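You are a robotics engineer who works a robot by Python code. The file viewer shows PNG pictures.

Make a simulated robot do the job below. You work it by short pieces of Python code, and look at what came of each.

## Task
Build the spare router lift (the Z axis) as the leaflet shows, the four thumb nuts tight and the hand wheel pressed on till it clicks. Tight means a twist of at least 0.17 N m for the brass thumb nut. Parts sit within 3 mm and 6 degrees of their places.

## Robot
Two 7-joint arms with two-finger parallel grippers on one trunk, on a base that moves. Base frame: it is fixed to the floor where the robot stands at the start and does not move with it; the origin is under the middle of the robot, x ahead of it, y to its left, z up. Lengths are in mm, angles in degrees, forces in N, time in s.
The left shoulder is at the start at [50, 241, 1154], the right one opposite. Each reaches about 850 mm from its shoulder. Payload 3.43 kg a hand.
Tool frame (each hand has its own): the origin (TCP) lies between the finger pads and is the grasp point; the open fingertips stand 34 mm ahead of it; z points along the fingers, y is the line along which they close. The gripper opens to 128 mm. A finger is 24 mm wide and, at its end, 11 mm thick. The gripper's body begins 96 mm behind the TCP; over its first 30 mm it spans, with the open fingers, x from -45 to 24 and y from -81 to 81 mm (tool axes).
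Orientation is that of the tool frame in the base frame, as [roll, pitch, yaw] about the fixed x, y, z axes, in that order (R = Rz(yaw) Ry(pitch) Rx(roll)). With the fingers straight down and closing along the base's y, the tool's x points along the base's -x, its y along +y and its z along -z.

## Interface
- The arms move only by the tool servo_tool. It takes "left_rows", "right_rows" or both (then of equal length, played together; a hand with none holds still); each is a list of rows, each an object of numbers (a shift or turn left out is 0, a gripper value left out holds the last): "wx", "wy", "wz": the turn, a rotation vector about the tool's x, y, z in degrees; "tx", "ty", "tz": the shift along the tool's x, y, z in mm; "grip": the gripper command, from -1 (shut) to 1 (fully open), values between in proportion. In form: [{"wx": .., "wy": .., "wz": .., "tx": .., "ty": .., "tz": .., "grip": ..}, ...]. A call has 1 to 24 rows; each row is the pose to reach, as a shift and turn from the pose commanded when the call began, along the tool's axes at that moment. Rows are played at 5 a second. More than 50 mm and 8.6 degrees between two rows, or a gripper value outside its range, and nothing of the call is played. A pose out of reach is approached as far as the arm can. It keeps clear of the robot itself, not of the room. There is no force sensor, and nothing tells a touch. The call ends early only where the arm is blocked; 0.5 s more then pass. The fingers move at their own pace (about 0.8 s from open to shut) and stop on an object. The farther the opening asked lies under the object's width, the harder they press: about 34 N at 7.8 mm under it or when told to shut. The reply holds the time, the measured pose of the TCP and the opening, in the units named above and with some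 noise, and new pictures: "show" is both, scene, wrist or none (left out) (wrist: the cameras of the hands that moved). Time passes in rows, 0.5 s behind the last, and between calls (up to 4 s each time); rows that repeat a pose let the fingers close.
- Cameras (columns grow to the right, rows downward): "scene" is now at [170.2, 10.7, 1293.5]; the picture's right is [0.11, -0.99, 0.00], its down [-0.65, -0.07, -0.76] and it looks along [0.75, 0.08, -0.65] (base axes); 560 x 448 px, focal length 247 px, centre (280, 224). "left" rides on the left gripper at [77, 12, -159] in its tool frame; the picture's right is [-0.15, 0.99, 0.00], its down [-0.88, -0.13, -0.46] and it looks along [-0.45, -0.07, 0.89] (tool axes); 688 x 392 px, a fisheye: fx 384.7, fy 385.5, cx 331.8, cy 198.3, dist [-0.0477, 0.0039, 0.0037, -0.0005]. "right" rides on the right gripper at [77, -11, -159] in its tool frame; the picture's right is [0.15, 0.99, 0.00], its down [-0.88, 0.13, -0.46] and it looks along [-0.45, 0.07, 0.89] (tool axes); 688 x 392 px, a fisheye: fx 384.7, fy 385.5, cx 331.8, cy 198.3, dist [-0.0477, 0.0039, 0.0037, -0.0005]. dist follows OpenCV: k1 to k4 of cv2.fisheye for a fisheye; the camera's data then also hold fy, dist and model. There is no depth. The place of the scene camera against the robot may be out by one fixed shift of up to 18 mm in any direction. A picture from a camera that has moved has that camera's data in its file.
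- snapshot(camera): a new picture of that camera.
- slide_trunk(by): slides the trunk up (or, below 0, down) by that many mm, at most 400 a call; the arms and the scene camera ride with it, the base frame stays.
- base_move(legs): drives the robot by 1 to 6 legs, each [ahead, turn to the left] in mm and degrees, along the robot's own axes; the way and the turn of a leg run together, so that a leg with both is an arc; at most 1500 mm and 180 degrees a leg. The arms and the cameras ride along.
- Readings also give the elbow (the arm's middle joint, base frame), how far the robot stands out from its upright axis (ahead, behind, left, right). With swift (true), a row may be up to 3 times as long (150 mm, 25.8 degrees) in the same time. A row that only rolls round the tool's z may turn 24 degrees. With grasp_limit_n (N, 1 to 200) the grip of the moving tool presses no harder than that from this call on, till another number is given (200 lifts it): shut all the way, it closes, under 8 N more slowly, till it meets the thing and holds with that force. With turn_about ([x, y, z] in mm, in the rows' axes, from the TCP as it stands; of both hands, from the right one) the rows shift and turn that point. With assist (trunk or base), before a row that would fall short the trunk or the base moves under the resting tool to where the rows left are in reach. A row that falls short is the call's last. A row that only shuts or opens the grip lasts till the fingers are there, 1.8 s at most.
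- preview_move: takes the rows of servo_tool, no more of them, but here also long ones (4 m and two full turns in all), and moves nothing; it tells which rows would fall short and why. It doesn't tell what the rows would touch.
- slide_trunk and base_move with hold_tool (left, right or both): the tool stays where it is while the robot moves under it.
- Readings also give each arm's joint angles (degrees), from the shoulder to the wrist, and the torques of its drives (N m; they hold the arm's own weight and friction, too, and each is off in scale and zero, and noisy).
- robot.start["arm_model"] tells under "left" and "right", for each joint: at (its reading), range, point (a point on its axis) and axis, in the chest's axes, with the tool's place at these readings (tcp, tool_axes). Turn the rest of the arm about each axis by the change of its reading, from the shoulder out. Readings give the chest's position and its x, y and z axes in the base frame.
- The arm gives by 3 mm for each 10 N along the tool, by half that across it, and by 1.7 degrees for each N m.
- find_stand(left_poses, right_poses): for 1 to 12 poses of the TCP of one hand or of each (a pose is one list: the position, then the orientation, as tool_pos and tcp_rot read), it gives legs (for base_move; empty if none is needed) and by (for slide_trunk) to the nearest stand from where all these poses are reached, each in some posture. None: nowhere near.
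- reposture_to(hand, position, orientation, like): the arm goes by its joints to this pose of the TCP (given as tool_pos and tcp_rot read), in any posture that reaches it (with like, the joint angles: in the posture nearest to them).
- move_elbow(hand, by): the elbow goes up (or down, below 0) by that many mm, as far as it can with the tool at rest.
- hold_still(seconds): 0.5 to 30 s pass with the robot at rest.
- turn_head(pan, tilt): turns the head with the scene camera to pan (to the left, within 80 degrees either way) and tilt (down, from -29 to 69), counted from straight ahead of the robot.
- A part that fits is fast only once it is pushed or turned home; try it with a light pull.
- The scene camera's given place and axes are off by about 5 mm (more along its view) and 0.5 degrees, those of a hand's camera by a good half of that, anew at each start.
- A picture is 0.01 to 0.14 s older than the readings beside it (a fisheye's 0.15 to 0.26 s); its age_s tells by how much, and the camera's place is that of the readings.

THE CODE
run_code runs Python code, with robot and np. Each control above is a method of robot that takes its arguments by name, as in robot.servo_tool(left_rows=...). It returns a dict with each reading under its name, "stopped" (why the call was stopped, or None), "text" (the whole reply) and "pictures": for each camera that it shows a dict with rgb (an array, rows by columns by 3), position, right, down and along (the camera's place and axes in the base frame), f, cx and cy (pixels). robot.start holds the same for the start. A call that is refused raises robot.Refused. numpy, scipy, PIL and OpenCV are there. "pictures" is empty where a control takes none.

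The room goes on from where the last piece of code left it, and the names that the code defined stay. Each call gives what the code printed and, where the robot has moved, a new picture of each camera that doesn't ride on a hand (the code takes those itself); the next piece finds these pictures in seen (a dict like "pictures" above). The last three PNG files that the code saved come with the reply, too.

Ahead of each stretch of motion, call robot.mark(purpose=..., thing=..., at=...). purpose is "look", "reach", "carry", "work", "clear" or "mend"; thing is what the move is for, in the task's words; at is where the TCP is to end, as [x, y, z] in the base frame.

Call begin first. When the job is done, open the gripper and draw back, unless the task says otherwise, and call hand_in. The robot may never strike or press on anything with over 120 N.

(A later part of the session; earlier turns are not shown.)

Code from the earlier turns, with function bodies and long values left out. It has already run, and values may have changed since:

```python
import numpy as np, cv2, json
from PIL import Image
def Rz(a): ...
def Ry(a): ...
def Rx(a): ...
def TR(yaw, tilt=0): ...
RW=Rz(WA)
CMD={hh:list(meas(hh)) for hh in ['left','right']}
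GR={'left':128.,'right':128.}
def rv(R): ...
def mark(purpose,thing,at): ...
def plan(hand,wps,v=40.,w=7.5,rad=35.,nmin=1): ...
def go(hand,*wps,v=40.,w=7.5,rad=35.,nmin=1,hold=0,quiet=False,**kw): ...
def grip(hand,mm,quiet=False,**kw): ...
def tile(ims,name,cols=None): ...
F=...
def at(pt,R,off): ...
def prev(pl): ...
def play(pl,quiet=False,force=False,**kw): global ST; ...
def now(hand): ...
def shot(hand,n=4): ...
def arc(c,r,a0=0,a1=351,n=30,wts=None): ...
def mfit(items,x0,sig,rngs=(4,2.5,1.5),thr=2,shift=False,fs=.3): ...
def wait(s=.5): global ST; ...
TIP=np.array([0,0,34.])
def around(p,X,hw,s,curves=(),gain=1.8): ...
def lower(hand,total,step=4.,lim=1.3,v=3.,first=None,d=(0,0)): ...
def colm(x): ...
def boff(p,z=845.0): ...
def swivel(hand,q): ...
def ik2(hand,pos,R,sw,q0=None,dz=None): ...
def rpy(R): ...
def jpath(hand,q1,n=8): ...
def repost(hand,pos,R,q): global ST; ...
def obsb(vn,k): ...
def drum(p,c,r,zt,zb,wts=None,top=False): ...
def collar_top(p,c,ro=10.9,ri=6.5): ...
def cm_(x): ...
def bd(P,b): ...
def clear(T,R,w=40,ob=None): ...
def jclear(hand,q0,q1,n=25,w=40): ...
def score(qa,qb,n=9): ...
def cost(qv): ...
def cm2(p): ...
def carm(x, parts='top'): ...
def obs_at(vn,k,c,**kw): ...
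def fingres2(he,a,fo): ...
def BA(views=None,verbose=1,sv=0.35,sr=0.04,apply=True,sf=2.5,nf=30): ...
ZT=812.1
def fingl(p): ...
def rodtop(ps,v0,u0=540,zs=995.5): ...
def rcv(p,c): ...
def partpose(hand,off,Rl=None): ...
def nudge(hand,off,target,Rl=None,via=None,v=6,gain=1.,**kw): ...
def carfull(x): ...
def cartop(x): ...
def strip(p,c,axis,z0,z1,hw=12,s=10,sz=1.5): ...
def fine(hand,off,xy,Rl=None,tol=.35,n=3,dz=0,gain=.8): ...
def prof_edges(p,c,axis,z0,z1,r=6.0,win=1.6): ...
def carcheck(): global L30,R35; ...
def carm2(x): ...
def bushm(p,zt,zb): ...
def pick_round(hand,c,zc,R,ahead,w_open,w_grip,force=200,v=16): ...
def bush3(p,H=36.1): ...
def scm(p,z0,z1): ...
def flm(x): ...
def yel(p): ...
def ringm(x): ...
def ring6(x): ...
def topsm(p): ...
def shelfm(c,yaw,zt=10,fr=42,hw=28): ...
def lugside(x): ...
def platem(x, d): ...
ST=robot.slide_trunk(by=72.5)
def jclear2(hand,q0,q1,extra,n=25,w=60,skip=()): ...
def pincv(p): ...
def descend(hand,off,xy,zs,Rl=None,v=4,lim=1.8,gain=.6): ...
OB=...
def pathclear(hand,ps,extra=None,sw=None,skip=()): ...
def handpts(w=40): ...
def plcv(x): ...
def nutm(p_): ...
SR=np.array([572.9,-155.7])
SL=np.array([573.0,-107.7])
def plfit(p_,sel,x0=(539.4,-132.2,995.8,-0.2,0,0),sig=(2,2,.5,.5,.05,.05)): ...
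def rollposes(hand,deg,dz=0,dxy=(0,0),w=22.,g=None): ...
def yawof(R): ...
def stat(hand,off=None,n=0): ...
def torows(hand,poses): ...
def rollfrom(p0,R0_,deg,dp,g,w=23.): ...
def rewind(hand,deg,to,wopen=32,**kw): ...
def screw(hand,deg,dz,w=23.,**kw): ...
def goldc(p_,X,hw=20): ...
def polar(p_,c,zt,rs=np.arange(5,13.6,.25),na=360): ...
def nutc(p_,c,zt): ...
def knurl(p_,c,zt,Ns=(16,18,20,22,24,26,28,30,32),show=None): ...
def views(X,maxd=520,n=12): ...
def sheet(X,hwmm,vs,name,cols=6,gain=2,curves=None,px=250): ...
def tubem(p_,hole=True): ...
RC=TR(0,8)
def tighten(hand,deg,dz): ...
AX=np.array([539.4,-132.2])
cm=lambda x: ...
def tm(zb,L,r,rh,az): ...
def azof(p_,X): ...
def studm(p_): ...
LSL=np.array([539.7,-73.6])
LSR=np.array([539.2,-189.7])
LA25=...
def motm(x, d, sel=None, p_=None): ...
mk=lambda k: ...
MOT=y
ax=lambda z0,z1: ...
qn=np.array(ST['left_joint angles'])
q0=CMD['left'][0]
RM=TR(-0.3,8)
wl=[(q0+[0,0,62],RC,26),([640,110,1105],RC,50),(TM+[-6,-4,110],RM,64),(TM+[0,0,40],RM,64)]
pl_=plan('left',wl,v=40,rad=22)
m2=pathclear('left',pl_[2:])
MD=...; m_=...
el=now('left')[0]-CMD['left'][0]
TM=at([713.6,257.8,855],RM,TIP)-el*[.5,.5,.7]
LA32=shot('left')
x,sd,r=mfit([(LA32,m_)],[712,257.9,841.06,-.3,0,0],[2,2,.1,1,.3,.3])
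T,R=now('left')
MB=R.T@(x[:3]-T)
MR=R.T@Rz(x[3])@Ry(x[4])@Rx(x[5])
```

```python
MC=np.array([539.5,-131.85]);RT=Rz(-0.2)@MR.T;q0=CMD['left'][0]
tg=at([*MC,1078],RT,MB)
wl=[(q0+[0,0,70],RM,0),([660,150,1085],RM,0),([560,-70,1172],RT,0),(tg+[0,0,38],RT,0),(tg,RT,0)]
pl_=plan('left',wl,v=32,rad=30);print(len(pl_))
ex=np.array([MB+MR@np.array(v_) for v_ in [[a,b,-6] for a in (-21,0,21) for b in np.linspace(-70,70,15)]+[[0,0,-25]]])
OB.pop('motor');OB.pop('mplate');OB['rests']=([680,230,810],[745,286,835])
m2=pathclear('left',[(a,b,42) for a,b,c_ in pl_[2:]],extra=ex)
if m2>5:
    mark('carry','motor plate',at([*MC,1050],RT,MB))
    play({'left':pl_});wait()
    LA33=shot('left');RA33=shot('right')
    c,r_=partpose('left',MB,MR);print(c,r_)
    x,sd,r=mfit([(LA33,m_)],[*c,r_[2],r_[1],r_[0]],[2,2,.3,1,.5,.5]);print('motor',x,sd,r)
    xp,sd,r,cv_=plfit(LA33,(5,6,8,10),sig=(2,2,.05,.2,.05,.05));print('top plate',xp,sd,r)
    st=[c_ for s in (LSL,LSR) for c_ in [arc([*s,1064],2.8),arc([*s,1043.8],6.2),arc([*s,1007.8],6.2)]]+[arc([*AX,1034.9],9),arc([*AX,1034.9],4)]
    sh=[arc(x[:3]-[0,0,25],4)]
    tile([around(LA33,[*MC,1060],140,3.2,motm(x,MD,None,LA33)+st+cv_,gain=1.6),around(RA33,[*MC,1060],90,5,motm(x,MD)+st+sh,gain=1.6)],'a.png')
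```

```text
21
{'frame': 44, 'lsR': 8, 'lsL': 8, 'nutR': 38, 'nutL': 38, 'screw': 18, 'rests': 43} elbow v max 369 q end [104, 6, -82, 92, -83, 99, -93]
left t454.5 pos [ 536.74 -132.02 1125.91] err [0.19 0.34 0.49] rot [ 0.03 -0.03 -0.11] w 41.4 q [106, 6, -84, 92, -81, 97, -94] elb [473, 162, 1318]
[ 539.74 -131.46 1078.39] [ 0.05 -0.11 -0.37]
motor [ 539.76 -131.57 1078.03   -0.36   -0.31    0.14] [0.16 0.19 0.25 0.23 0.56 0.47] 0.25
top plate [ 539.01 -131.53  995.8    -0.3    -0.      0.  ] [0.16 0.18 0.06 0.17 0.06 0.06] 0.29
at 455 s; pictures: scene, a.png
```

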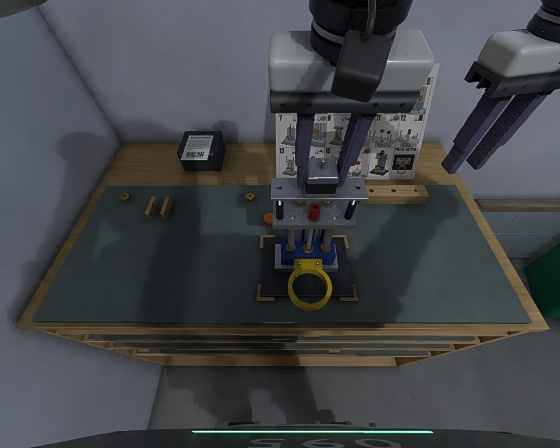

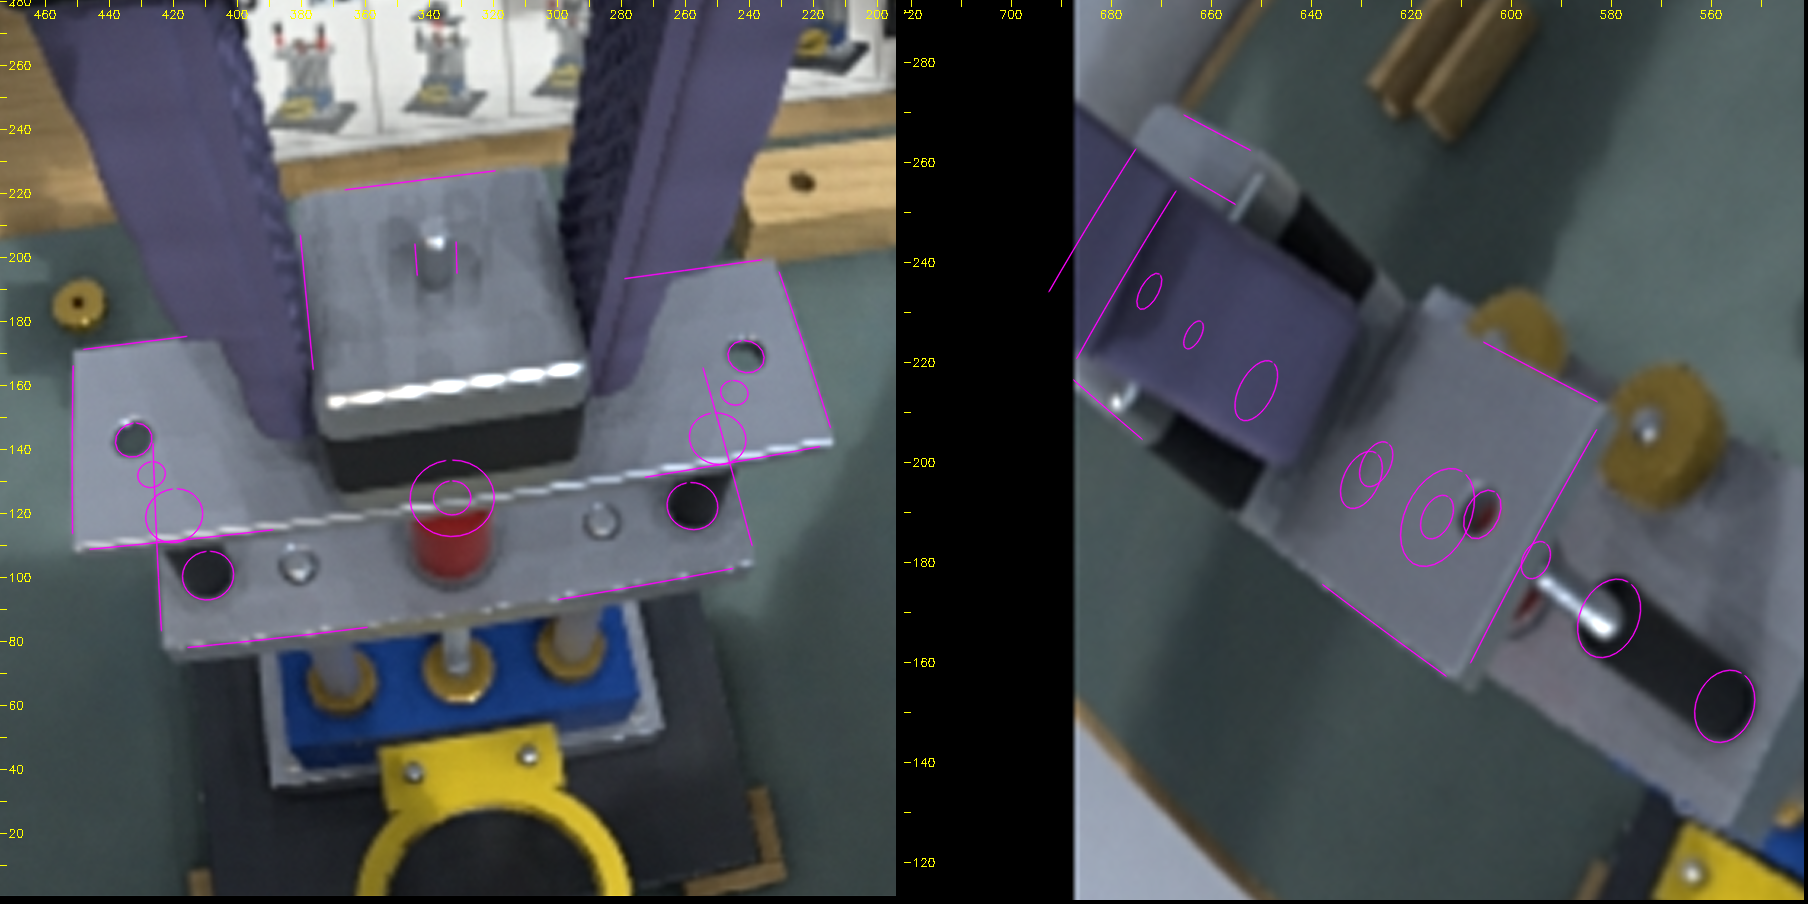

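```python
ok=descend('left',MB,(539.2,-131.4),[1072,1067,1062,1057],MR,lim=1.6,gain=.5);print(ok)
wait();LA34=shot('left');RA34=shot('right')
c,r_=partpose('left',MB,MR);print(c,r_)
x,sd,r=mfit([(LA34,lambda x:motm(x,MD,('eR','eL','nR','nL','bf')))],[*c,r_[2],r_[1],r_[0]],[2,2,.3,1,.5,.5]);print('motor',x,sd,r)
tile([around(LA34,[*MC,1050],140,3.2,motm(x,MD),gain=1.6),around(RA34,[*MC,1050],90,5,gain=1.6)],'a.png')
```

```text
to 1072 part [ 539.05 -132.4  1072.06] rot [-0.01 -0.07 -0.35] err [-0.24 -0.53  0.45]
to 1067 part [ 539.17 -131.8  1066.82] rot [-0.01 -0.11 -0.3 ] err [-0.15 -0.44  0.27]
to 1062 part [ 538.27 -131.07 1062.34] rot [-0.01 -0.06 -0.4 ] err [-1.01  0.09  0.61]
to 1057 part [ 539.66 -130.54 1056.85] rot [ 0.   -0.08 -0.32] err [-0.1   0.78  0.46]
True
[ 539.73 -130.53 1056.75] [ 0.02 -0.08 -0.31]
motor [ 539.71 -130.68 1056.43   -0.25    0.23    0.19] [0.2  0.28 0.27 0.27 0.6  0.59] 0.21
at 459 s; pictures: scene, a.png
```

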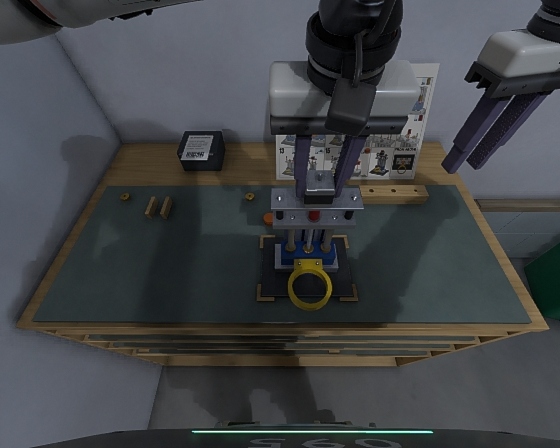

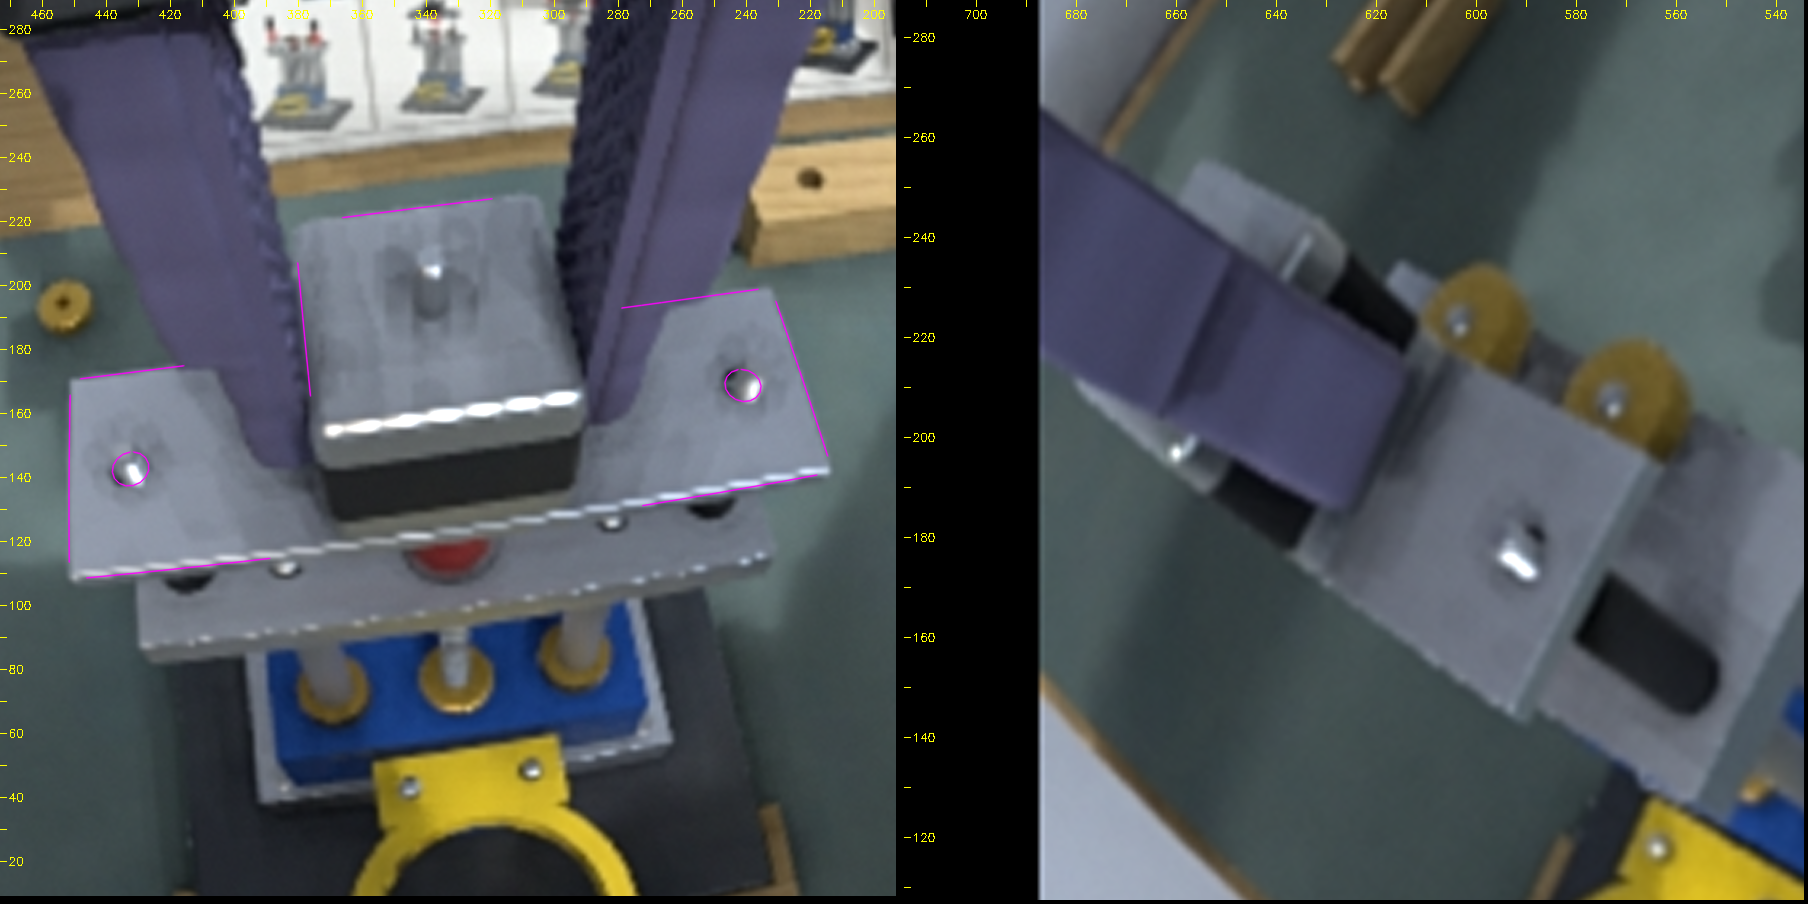

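```python
hit=lower('left',10,step=3.5,first=5,lim=1.4,d=(-0.1,-0.4));print(hit,partpose('left',MB,MR),ST['left_joint torques'])
wait();LA35=shot('left');RA35=shot('right')
c,r_=partpose('left',MB,MR)
x,sd,r=mfit([(LA35,lambda x:motm(x,MD,('eR','eL','nR','nL','bf')))],[*c,r_[2],r_[1],r_[0]],[2,2,.3,1,.5,.5]);print('motor',x,sd,r)
tile([around(LA35,[*MC,1050],140,3.2,motm(x,MD),gain=1.6),around(RA35,[*MC,1050],90,5,gain=1.6)],'a.png')
```

```text
down 5.0 z 1098.5 err [-0.5   0.26 -0.28] rot [-0.   -0.14 -0.11]
down 8.5 z 1096.2 err [ 0.05 -0.08  0.95] rot [-0.01 -0.13 -0.09]
down 10.0 z 1096.2 err [-0.47  0.09  2.42] rot [ 0.02 -0.32 -0.15]
True (array([ 539.39, -131.61, 1048.83]), array([ 0.02, -0.32, -0.35])) [11.75, 2.13, 5.16, 0.0, 0.32, -0.19, 0.18]
motor [ 539.59 -131.78 1048.96   -0.2    -0.15    0.2 ] [0.19 0.28 0.27 0.27 0.57 0.59] 0.17
at 462 s; pictures: scene, a.png
```

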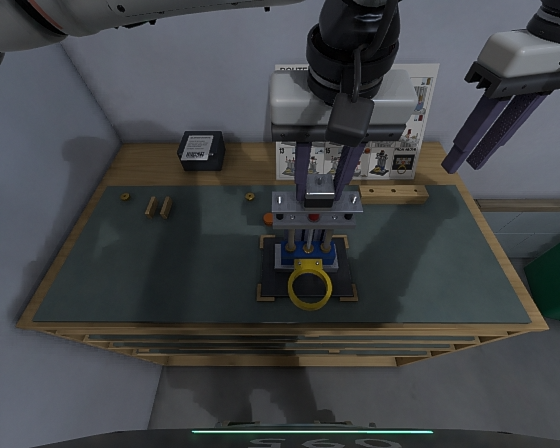

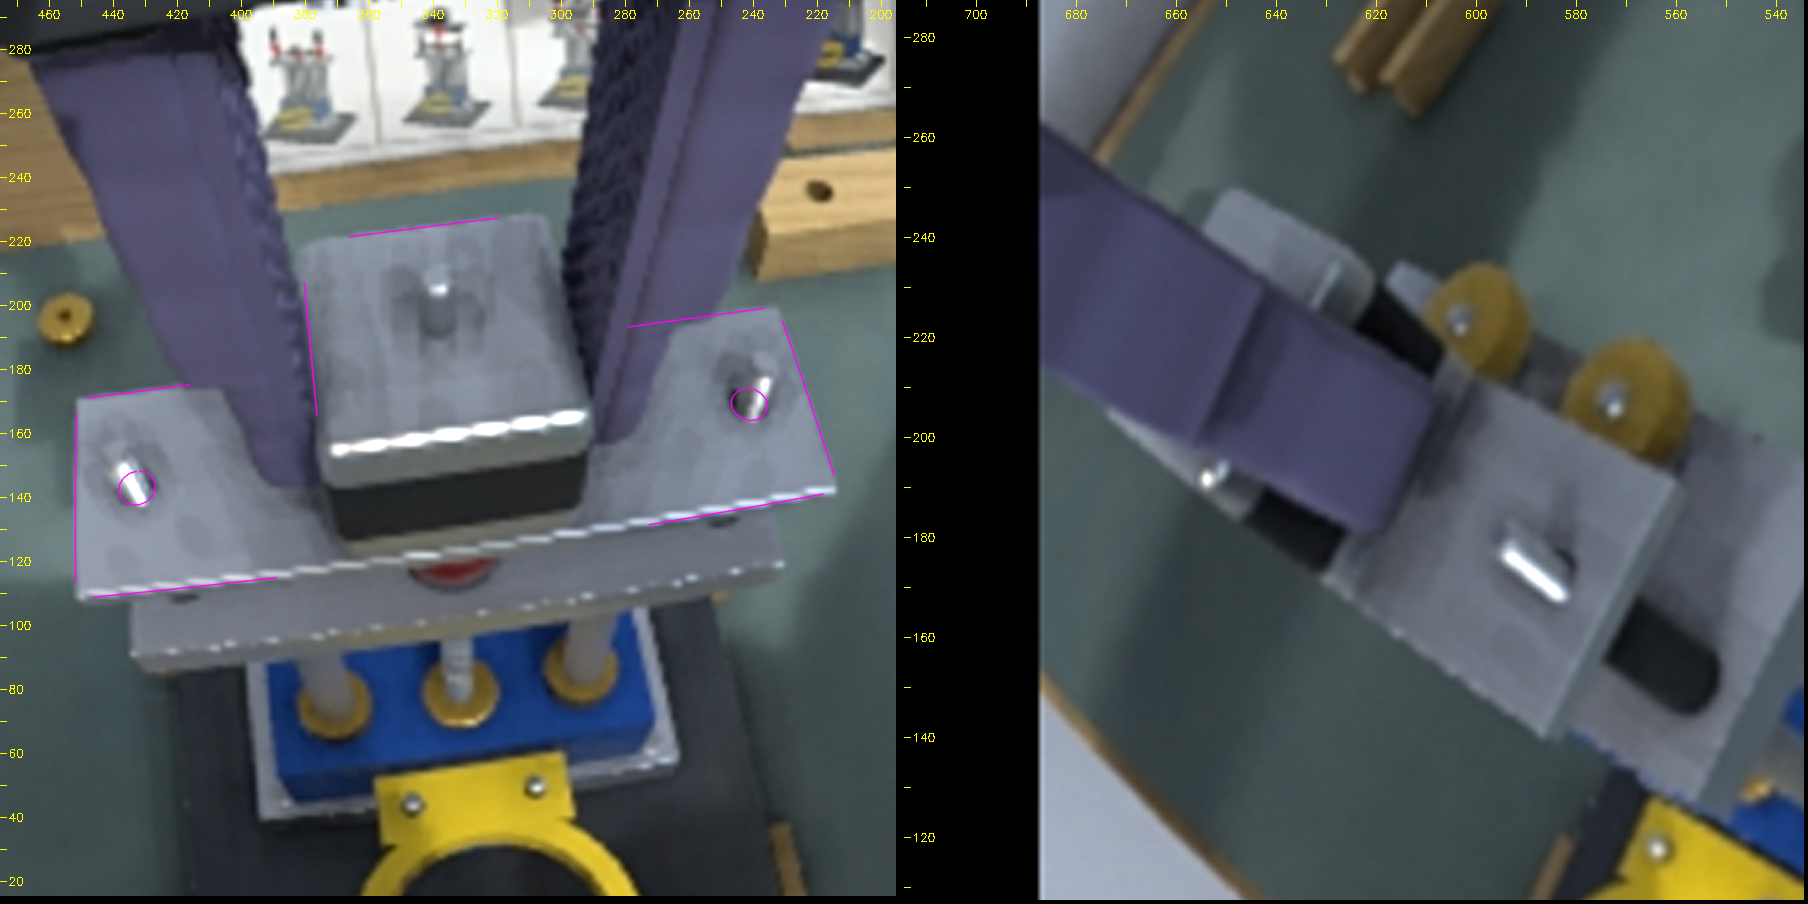

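```python
OB['mplate']=([518,-202,1008],[561,-62,1049]);OB['motor']=([518,-153,1008],[561,-111,1089]);OB['shaft']=([536,-135,1008],[543,-129,1102]);OB['wheel']=([656,-61,810],[688,-29,830])
OB['lsR']=([536,-193,1008],[543,-186,1064.5]);OB['lsL']=([536,-77,1008],[543,-70,1064.5])
c=F['n3f'];x3=nutc(LA25,c,826.);print(c[:2],x3)
q0=CMD['left'][0];R3=TR(110,0);T3=at([751.0,12.7,814.6],R3,TIP)
GR['left']=54
wl=[(q0+[0,0,62],RT,54),([690,-20,1130],TR(45,4),44),(T3+[-6,0,110],TR(100,0),40),(T3+[0,0,50],R3,40),(T3+[0,0,22],R3,40)]
pl_=plan('left',wl,v=40,w=8.2,rad=22);GR['left']=0;print(len(pl_));m2=pathclear('left',pl_[2:])
print(prev({'left':pl_+[(T3,R3,34)]}))
```

```text
[751.12  12.58] [750.36  12.65  12.34   3.05]
18
{'motor': 28, 'shaft': 22, 'wheel': 43} elbow v max 188 q end [80, -1, -99, 25, -87, 77, -44]
every row is in reach
at 462 s; pictures: scene
```

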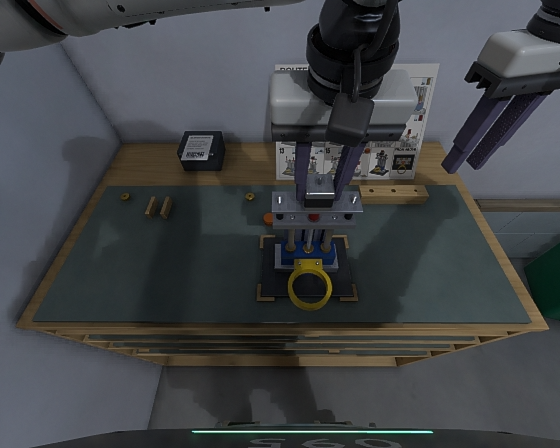

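```python
mark('clear','motor plate',q0+[0,0,62])
grip('left',54,quiet=True,grasp_limit_n=200)
mark('reach','third thumb nut',T3)
play({'left':pl_});wait();print(ST['trunk travel left (down, up)'])
LA36=shot('left');x3=nutc(LA36,[751,12.7],826.);print(x3)
tile([around(LA36,[x3[0],x3[1],823],70,5,[arc([x3[0],x3[1],826.],x3[2]),arc([x3[0],x3[1],826.],x3[3])],gain=1.6)],'a.png')
```

```text
left t466.6 pos [750.4   12.42 868.83] err [-0.6  -0.28 -1.77] rot [-0.13  0.27  0.04] w 40.7 q [79, -2, -95, 24, -90, 78, -44] elb [478, 121, 1168]
[-399.0, 2.0]
[751.18  12.21  12.22   3.24]
at 467 s; pictures: scene, a.png
```

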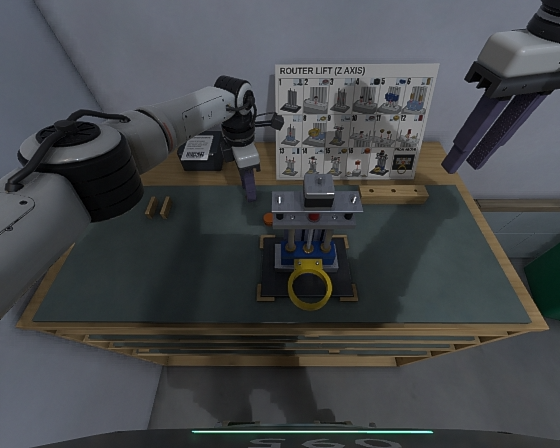

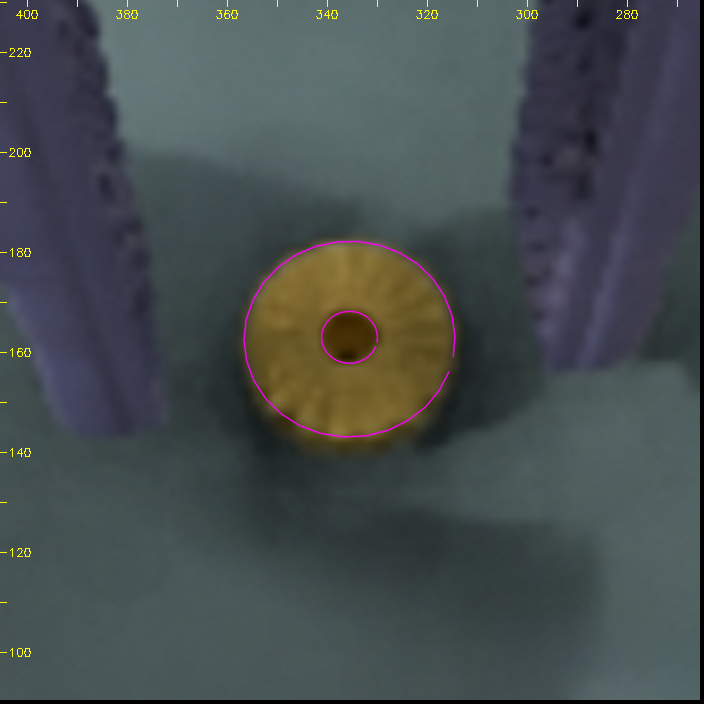

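```python
el=now('left')[0]-CMD['left'][0]
T3=at([751.1,12.3,814.6],R3,TIP)-el*[.6,.6,.6]
go('left',(T3+[0,0,12],R3,36),(T3,R3,34),v=14,rad=4)
grip('left',0,grasp_limit_n=15);wait()
LA37=shot('left');T,R=now('left');x3=nutc(LA37,[751,12.3],826.);print(x3)
NB=R.T@(np.array([x3[0],x3[1],ZT])-T);print('nut bottom in tool',NB,ST['trunk travel left (down, up)'])
tile([around(LA37,[x3[0],x3[1],823],70,5,[arc([x3[0],x3[1],826.],x3[2]),arc([x3[0],x3[1],826.],x3[3])],gain=1.6)],'a.png')
R235=TR(238,0);p0=CMD['left'][0];tg=at([*LSL,1070.5],R235,NB)
wps=[(p0+[-3,0,50],TR(116,0),0),([715,10,1020],TR(160,0),0),([610,-30,1140],TR(212,0),0),(tg+[0,0,24],R235,0),(tg,R235,0)]
ps=plan('left',wps,v=36,w=8.2,rad=28);print(len(ps));m=pathclear('left',[(a,b,23) for a,b,c_ in ps],extra=np.array([NB]));print(prev({'left':ps}))
```

```text
left t468.3 pos [750.36  11.84 848.43] err [-0.82 -0.64 -0.75] rot [-0.21  0.3  -0.02] w 34.7 q [77, -5, -95, 16, -90, 76, -48] elb [473, 102, 1157]
left t469.5 pos [750.48  12.33 848.68] err [-0.69 -0.15 -0.5 ] rot [-0.13  0.15 -0.06] w 23.9 q [77, -5, -95, 17, -90, 76, -48] elb [475, 108, 1158]
[749.88  11.97  12.22   3.41]
nut bottom in tool [ 0.1   0.56 36.58] [-399.0, 2.0]
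19
{'lsL': 6, 'mplate': 22, 'motor': 16, 'shaft': 34} elbow v max 226 q end [102, 16, -84, 95, -77, 98, 139]
every row is in reach
at 470 s; pictures: scene, a.png
```

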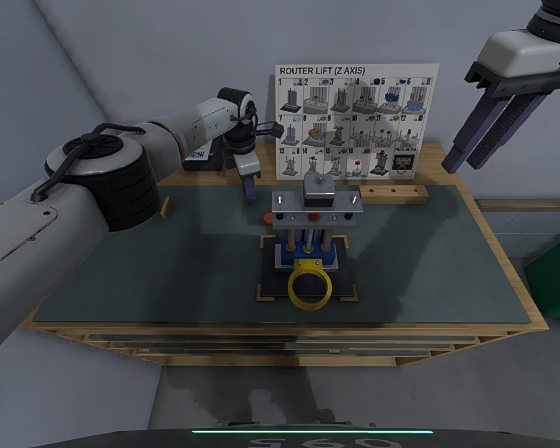

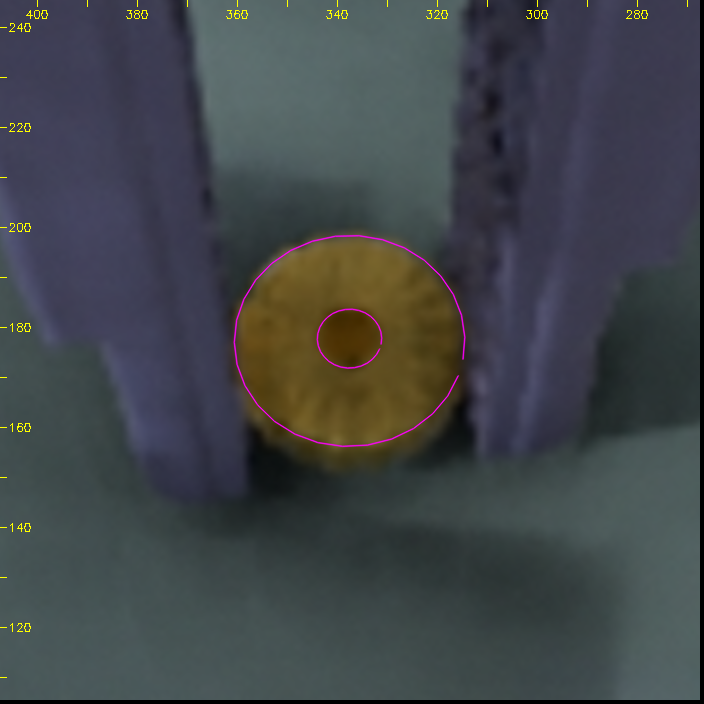

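```python
mark('carry','third thumb nut',at([*LSL,1053],R235,NB))
play({'left':ps});wait()
LA38=shot('left');RA38=shot('right')
T,R=now('left');nb=T+R@NB;print(nb)
x2=nutc(LA38,nb,nb[2]+13.9);print('nut',x2)
Image.fromarray(np.clip(LA38['rgb']*1.4,0,255).astype(np.uint8)[::-1,::-1]).resize((1376,784),Image.LANCZOS).save('b.png')
MP=[539.5,-131.85,1048.9,-.2,0,0]
tile([around(LA38,[*LSL,1060],130,3.5,motm(MP,MD,None,LA38)+[arc([*x2[:2],nb[2]+13.9],12.2)],gain=1.5),around(RA38,[*LSL,1060],65,7,gain=1.6)],'a.png')
```

```text
left t474.2 pos [ 537.95  -73.5  1106.18] err [-1.22 -0.11 -0.89] rot [-0.21  0.08 -0.07] w 23.9 q [110, 16, -93, 95, -70, 91, 136] elb [462, 217, 1331]
[ 538.46  -73.83 1069.63]
nut [538.22 -74.16  11.72   3.07]
at 475 s; pictures: scene, b.png, a.png
```

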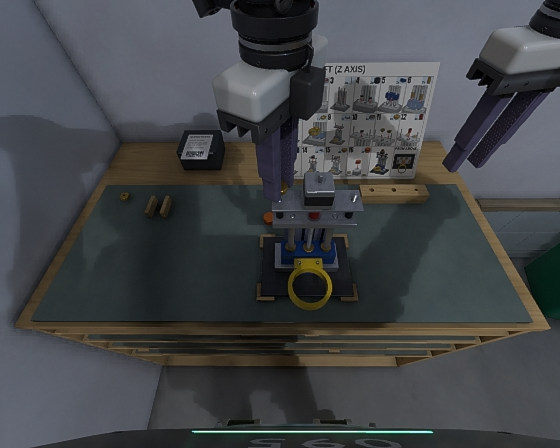

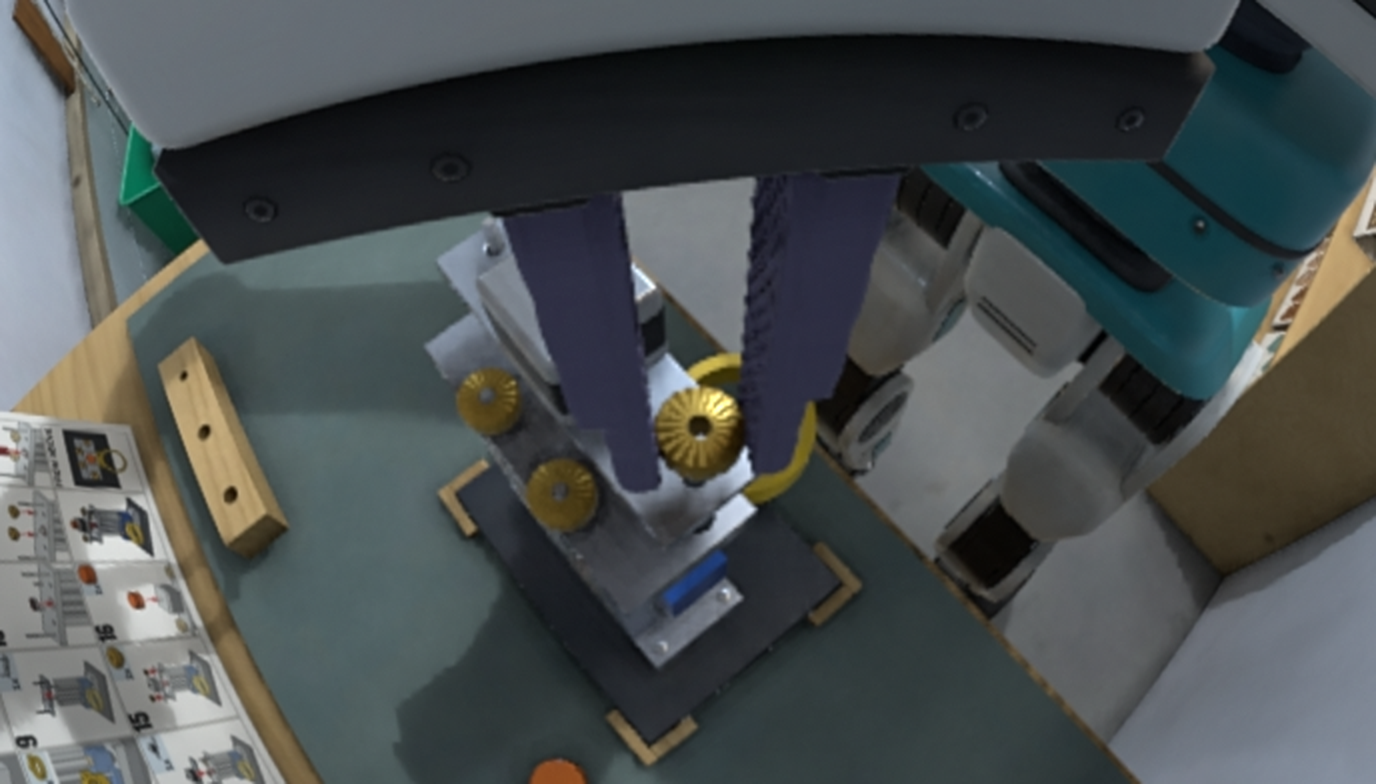

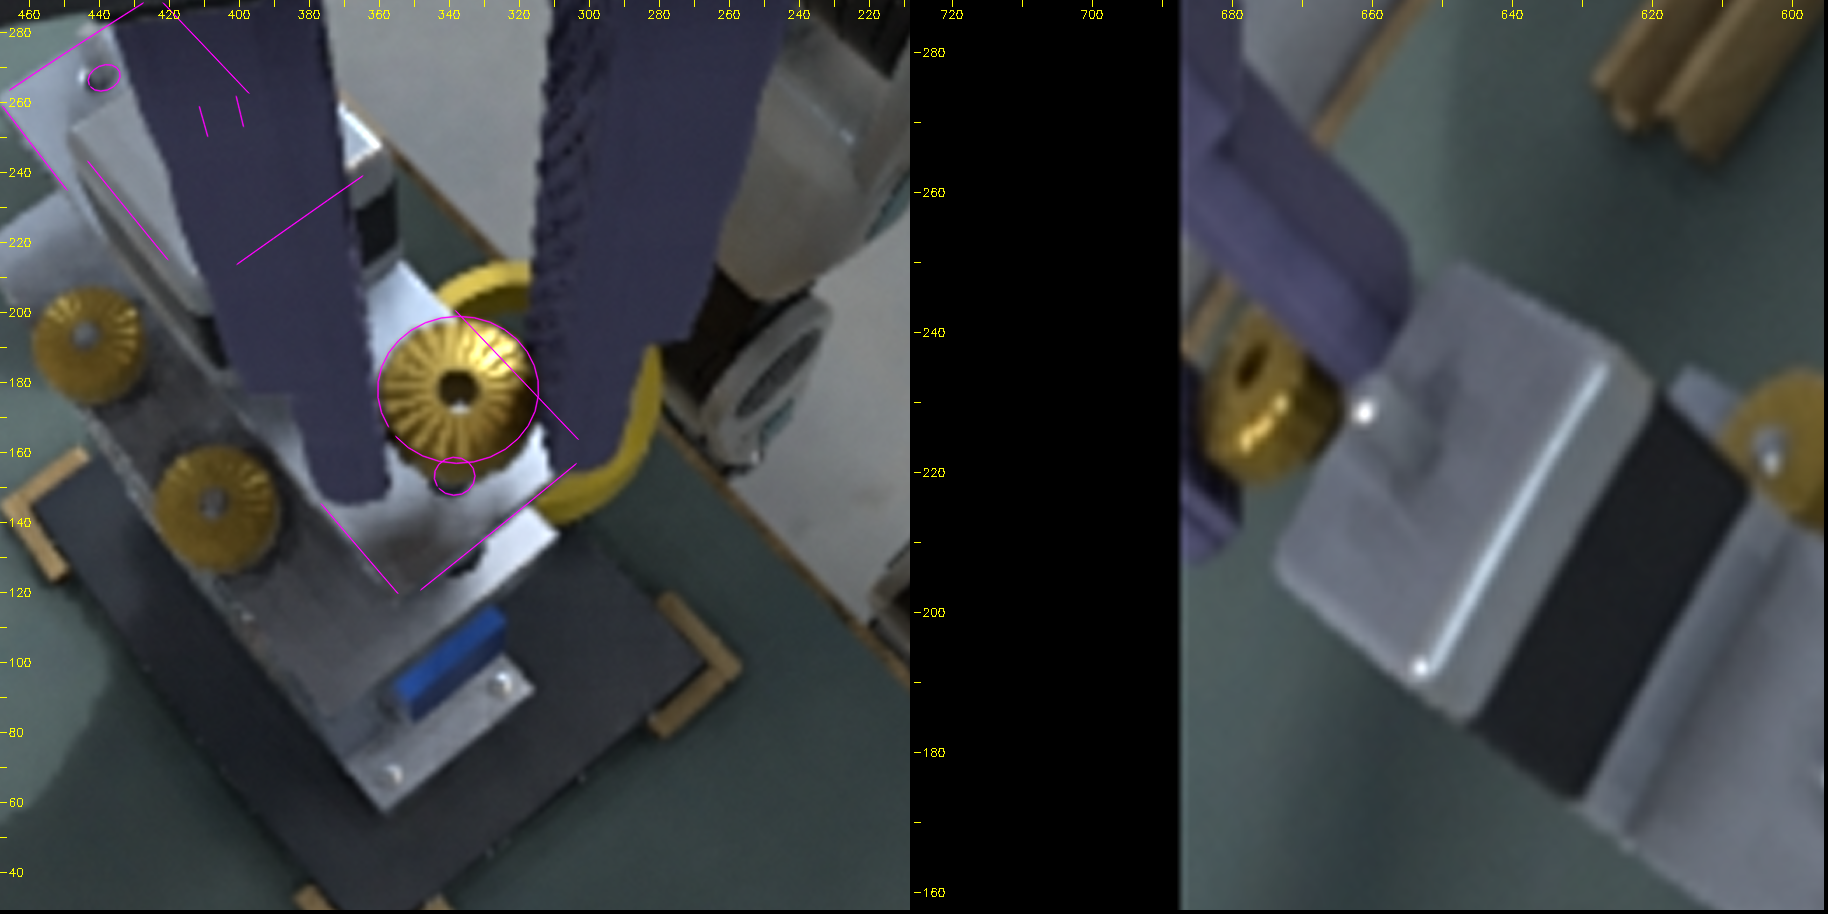

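```python
for s in (SL,SR): print(nutc(LA38,s,1021.8))
x,sd,r=mfit([(LA38,lambda x:motm(x,MD,('eL','fL','eR','fR')))],MP,[2,2,.05,.1,.05,.05],rngs=(2,1.5));print(x,sd,r)
az=azof(LA38,[*LSL,1049]);print(mfit([(LA38,lambda x:[arc([x[0],x[1],1048.9],3.5,az-50,az+50,10)])],LSL,[2,2],rngs=(2,1.5)))
print([ (k,nutc(globals()[k],SL,1021.8)[:2],nutc(globals()[k],SR,1021.8)[:2]) for k in ('LA28','RA28')])
```

```text
[ 573.61 -106.87   12.89    2.57]
[ 573.2  -156.37   11.91    2.42]
[ 539.88 -132.09 1048.91   -0.26   -0.     -0.02] [0.16 0.26 0.06 0.13 0.06 0.07] 0.42
(array([540.55, -74.  ]), array([0.24, 0.18]), 0.19)
[('LA28', array([ 572.14, -107.  ]), array([ 572.05, -155.09])), ('RA28', array([ 572.78, -108.38]), array([ 572.35, -156.37]))]
at 475 s; pictures: none, as the robot has not moved
```

```python
ok=descend('left',NB,(540.0,-73.8),[1065.5,1061.5,1057.5],lim=1.7,gain=.6);print(ok)
if ok:
    T,R=now('left');nb=T+R@NB
    go('left',(CMD['left'][0]+[0,0,1051.0-nb[2]],),v=4,quiet=True)
wait();stat('left');print(partpose('left',NB))
LA39=shot('left');T,R=now('left');nb=T+R@NB
cv_=[arc(nb+[0,0,13.9],12.2),arc(nb+[0,0,13.9],3.1)]
tile([around(LA39,nb+[0,0,10],60,6,cv_,gain=1.6)],'a.png')
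```

```text
to 1065.5 part [ 540.38  -73.68 1066.16] rot None err [-0.22  0.05 -0.21]
to 1061.5 part [ 540.28  -73.91 1061.58] rot None err [-0.07 -0.16 -0.14]
to 1057.5 part [ 540.63  -73.84 1057.32] rot None err [ 0.45 -0.15 -0.31]
True
t478.7 T [ 540.13  -73.37 1090.27] err [0.46 0.02 2.38] rot [-0.29 -0.06 -0.11] j7 136.7 w 23.9 tq7 [0.09] tq [11.27  1.5   4.97 -0.72  0.25  0.06  0.09]
(array([ 540.7 ,  -73.77, 1053.69]), None)
at 479 s; pictures: scene, a.png
```

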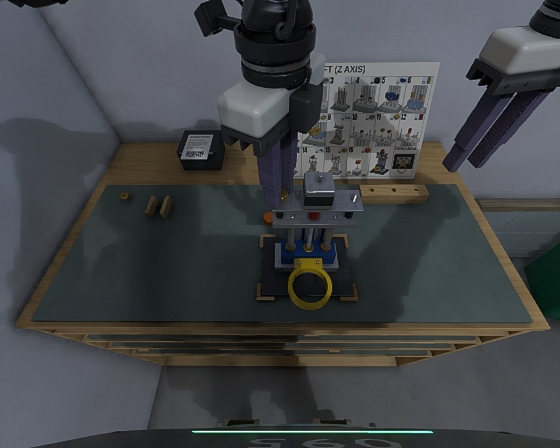

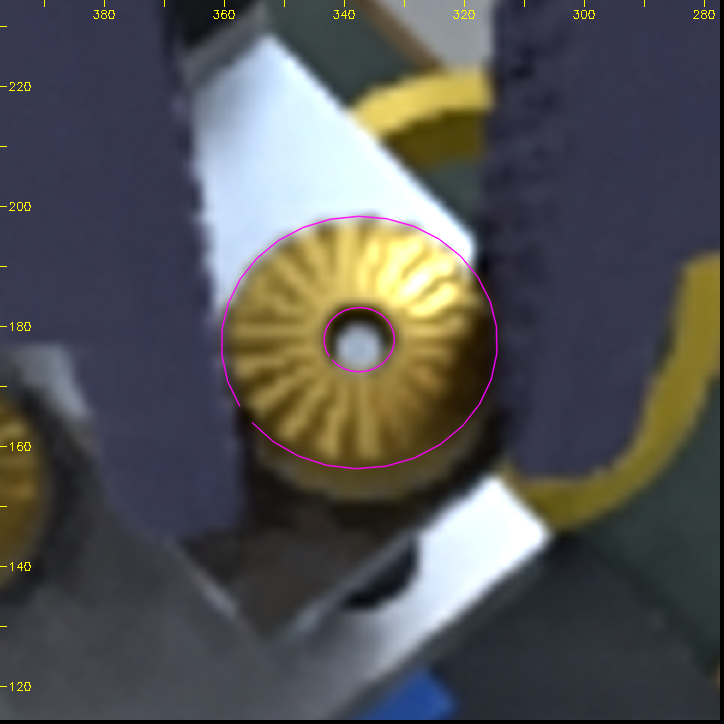

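```python
mark('work','third thumb nut',[LSL[0],LSL[1],1086.6])
p0,R0_=CMD['left']
play({'left':rollfrom(p0,R0_,296,[0,-0.2,-0.3],0)},quiet=True);stat('left');print(np.round(ST['left_joint angles']),RW.T@np.array(ST['left_elbow']))
RB=[]
rewind('left',305,[539.7,-73.7,1087.8],wopen=31);stat('left');print(np.round(ST['left_joint angles']),RW.T@np.array(ST['left_elbow']))
screw('left',305,-0.8);stat('left');wait();RB.append(shot('left'))
tile([around(p_,[*LSL,1063],50,5,gain=2) for p_ in RB],'a.png')
```

```text
t481.8 T [ 539.01  -73.53 1089.1 ] err [-0.66  0.05  1.51] rot [-0.21 -0.08  0.09] j7 -156.3 w 23.9 tq7 [0.04] tq [11.    0.39  5.28  0.57  0.2  -0.06  0.04]
[  98.   16.  -81.   96.  -82.  100. -156.] [ 475.44  215.02 1266.8 ]
t486.8 T [ 539.66  -73.3  1089.15] err [-0.04  0.4   1.35] rot [-0.14 -0.14  0.23] j7 143.4 w 23.6 tq7 [0.12] tq [11.61  1.89  5.45 -1.82  0.15 -0.05  0.12]
[ 116.   15. -103.   96.  -65.   82.  143.] [ 449.3   214.01 1358.2 ]
t490.3 T [ 539.31  -73.7  1088.05] err [-0.39 -0.    1.05] rot [-0.25 -0.13 -0.06] j7 -156.3 w 23.0 tq7 [0.08] tq [11.33  1.09  5.25  0.26  0.17  0.2   0.08]
at 491 s; pictures: scene, a.png
```

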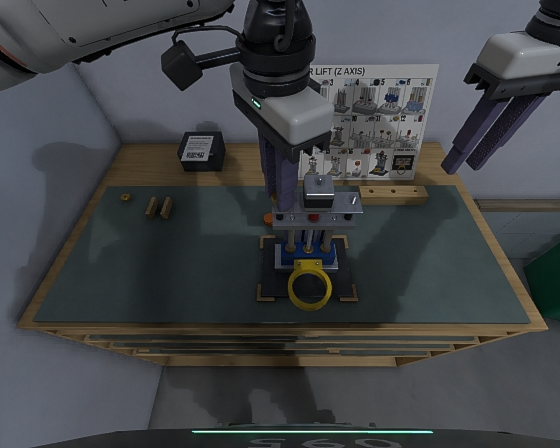

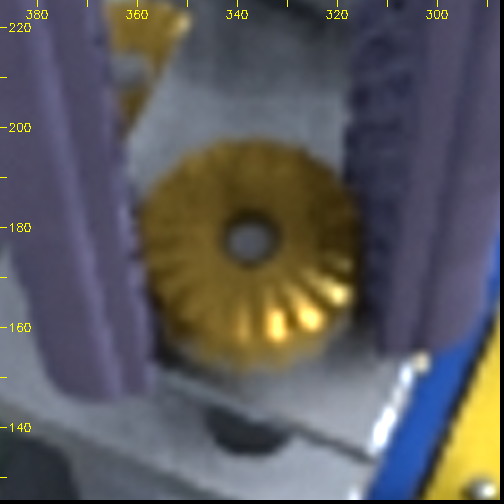

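```python
for k in range(2):
    rewind('left',305,[539.7,-73.7,1087.0],wopen=31);stat('left')
    screw('left',305,-0.8);stat('left');wait();RB.append(shot('left'))
tile([around(p_,[*LSL,1063],50,5,gain=2) for p_ in RB],'a.png')
```

```text
t496.0 T [ 539.35  -74.35 1086.65] err [-0.35 -0.65 -0.35] rot [-0.2  -0.   -0.03] j7 143.8 w 22.3 tq7 [0.13] tq [12.6   1.81  5.68 -0.88  0.13 -0.15  0.13]
t499.6 T [ 539.89  -73.91 1086.02] err [ 0.19 -0.21 -0.18] rot [ 0.09 -0.01 -0.17] j7 -156.5 w 22.2 tq7 [0.07] tq [12.59  1.01  6.07  0.52  0.07 -0.04  0.07]
t505.0 T [ 539.4   -73.92 1086.98] err [-0.3  -0.22 -0.02] rot [-0.1  -0.11  0.21] j7 144.1 w 22.7 tq7 [0.18] tq [11.77  1.36  5.77 -1.51  0.18  0.04  0.18]
t508.4 T [ 539.05  -74.18 1085.93] err [-0.65 -0.48 -0.27] rot [ 0.18 -0.05 -0.09] j7 -156.2 w 22.7 tq7 [0.06] tq [12.19  1.14  6.47  0.5   0.14 -0.23  0.06]
at 509 s; pictures: scene, a.png
```

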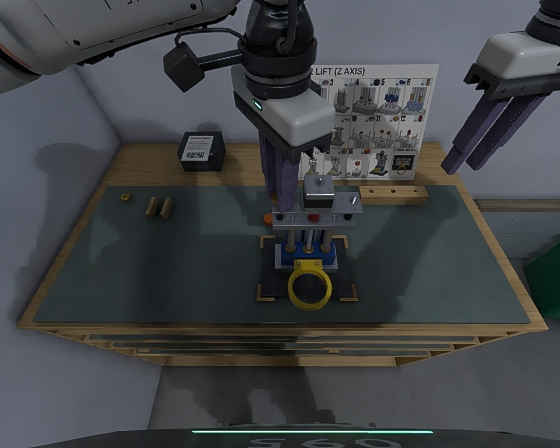

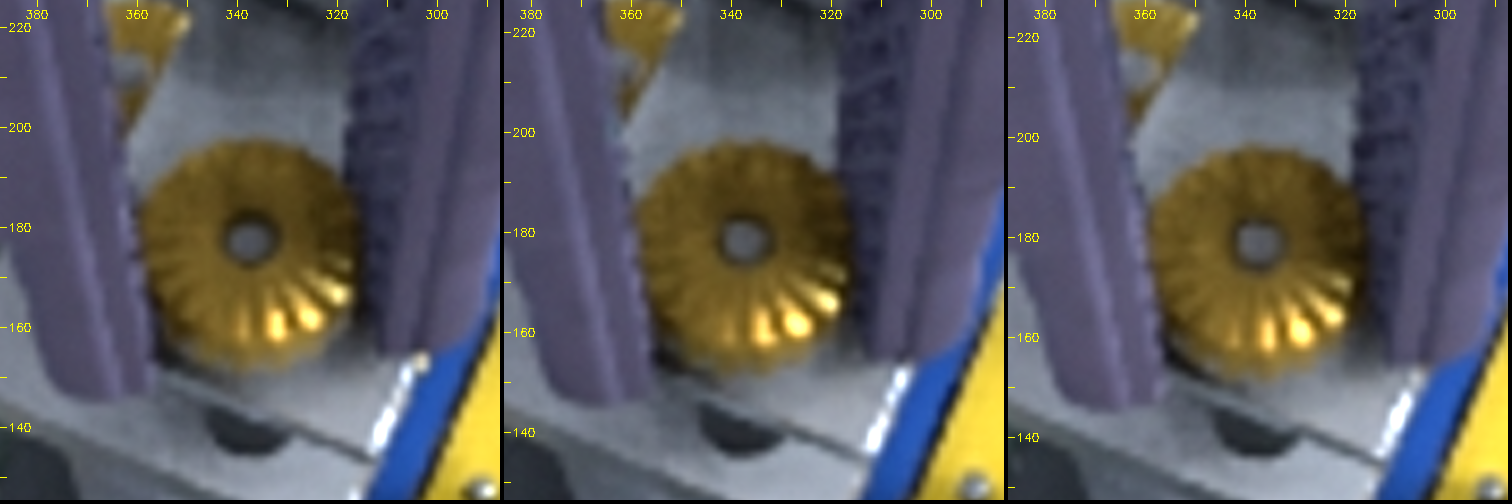

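```python
rewind('left',305,[539.7,-73.7,1086.8],wopen=31,grasp_limit_n=34);stat('left')
tq=tighten('left',280,-0.6);print(yawof(CMD['left'][1]))
LA40=shot('left');tile([around(LA40,[*LSL,1063],60,5,gain=1.6)],'a.png')
```

```text
t513.7 T [ 539.86  -73.55 1086.79] err [ 0.16  0.15 -0.01] rot [ 0.01 -0.12  0.03] j7 143.9 w 23.2 tq7 [0.12] tq [12.02  1.95  5.51 -1.33  0.25  0.1   0.12]
t516.9 T [ 539.51  -74.33 1085.89] err [-0.19 -0.63 -0.31] rot [-0.02  0.09 -0.08] j7 -131.5 w 22.4 tq7 [0.13] tq [12.84  0.64  6.12  0.43  0.12  0.01  0.13]
wrist torque [0.13, 0.23]
-32.999999999999986
at 517 s; pictures: scene, a.png
```

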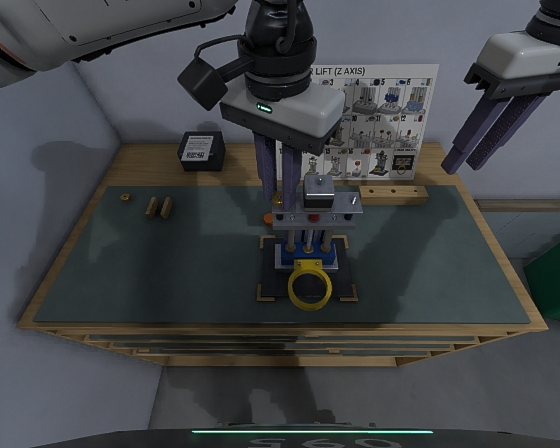

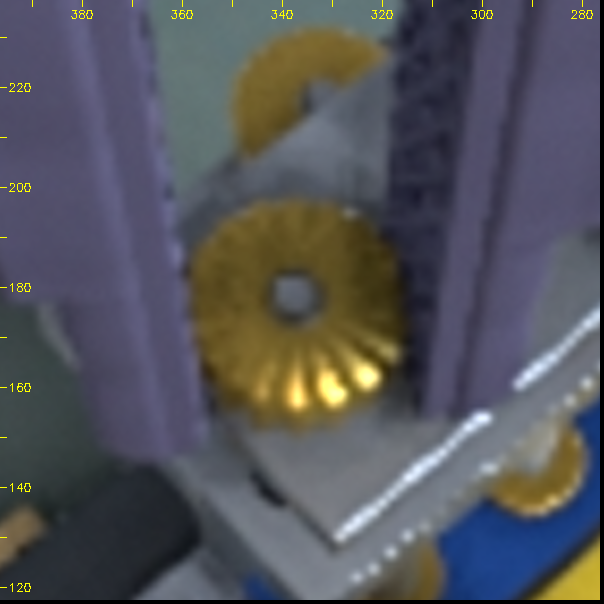

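```python
screw('left',28,-0.1);stat('left')
rewind('left',314,[539.7,-73.7,1086.6],wopen=31);stat('left')
tq=tighten('left',312,-0.6);print(yawof(CMD['left'][1]))
LA41=shot('left');tile([around(LA41,[*LSL,1063],60,5,gain=1.6)],'a.png')
```

```text
t518.4 T [ 539.5   -74.16 1085.76] err [-0.2  -0.46 -0.34] rot [-0.09  0.23  0.61] j7 -158.7 w 22.5 tq7 [-0.3] tq [12.54  1.    6.15  0.7   0.06  0.18 -0.3 ]
t522.9 T [ 539.03  -74.31 1086.6 ] err [-0.67 -0.61  0.  ] rot [-0.08 -0.15 -0.09] j7 150.0 w 22.6 tq7 [0.07] tq [12.21  2.22  5.62 -0.91  0.26  0.    0.07]
t526.3 T [ 540.02  -73.89 1086.16] err [ 0.32 -0.19  0.16] rot [-0.19 -0.13  0.6 ] j7 -156.6 w 22.3 tq7 [-0.26] tq [12.53  0.71  6.69  1.05  0.31  0.07 -0.26]
wrist torque [-0.26, -0.17]
-58.99999999999997
at 527 s; pictures: scene, a.png
```

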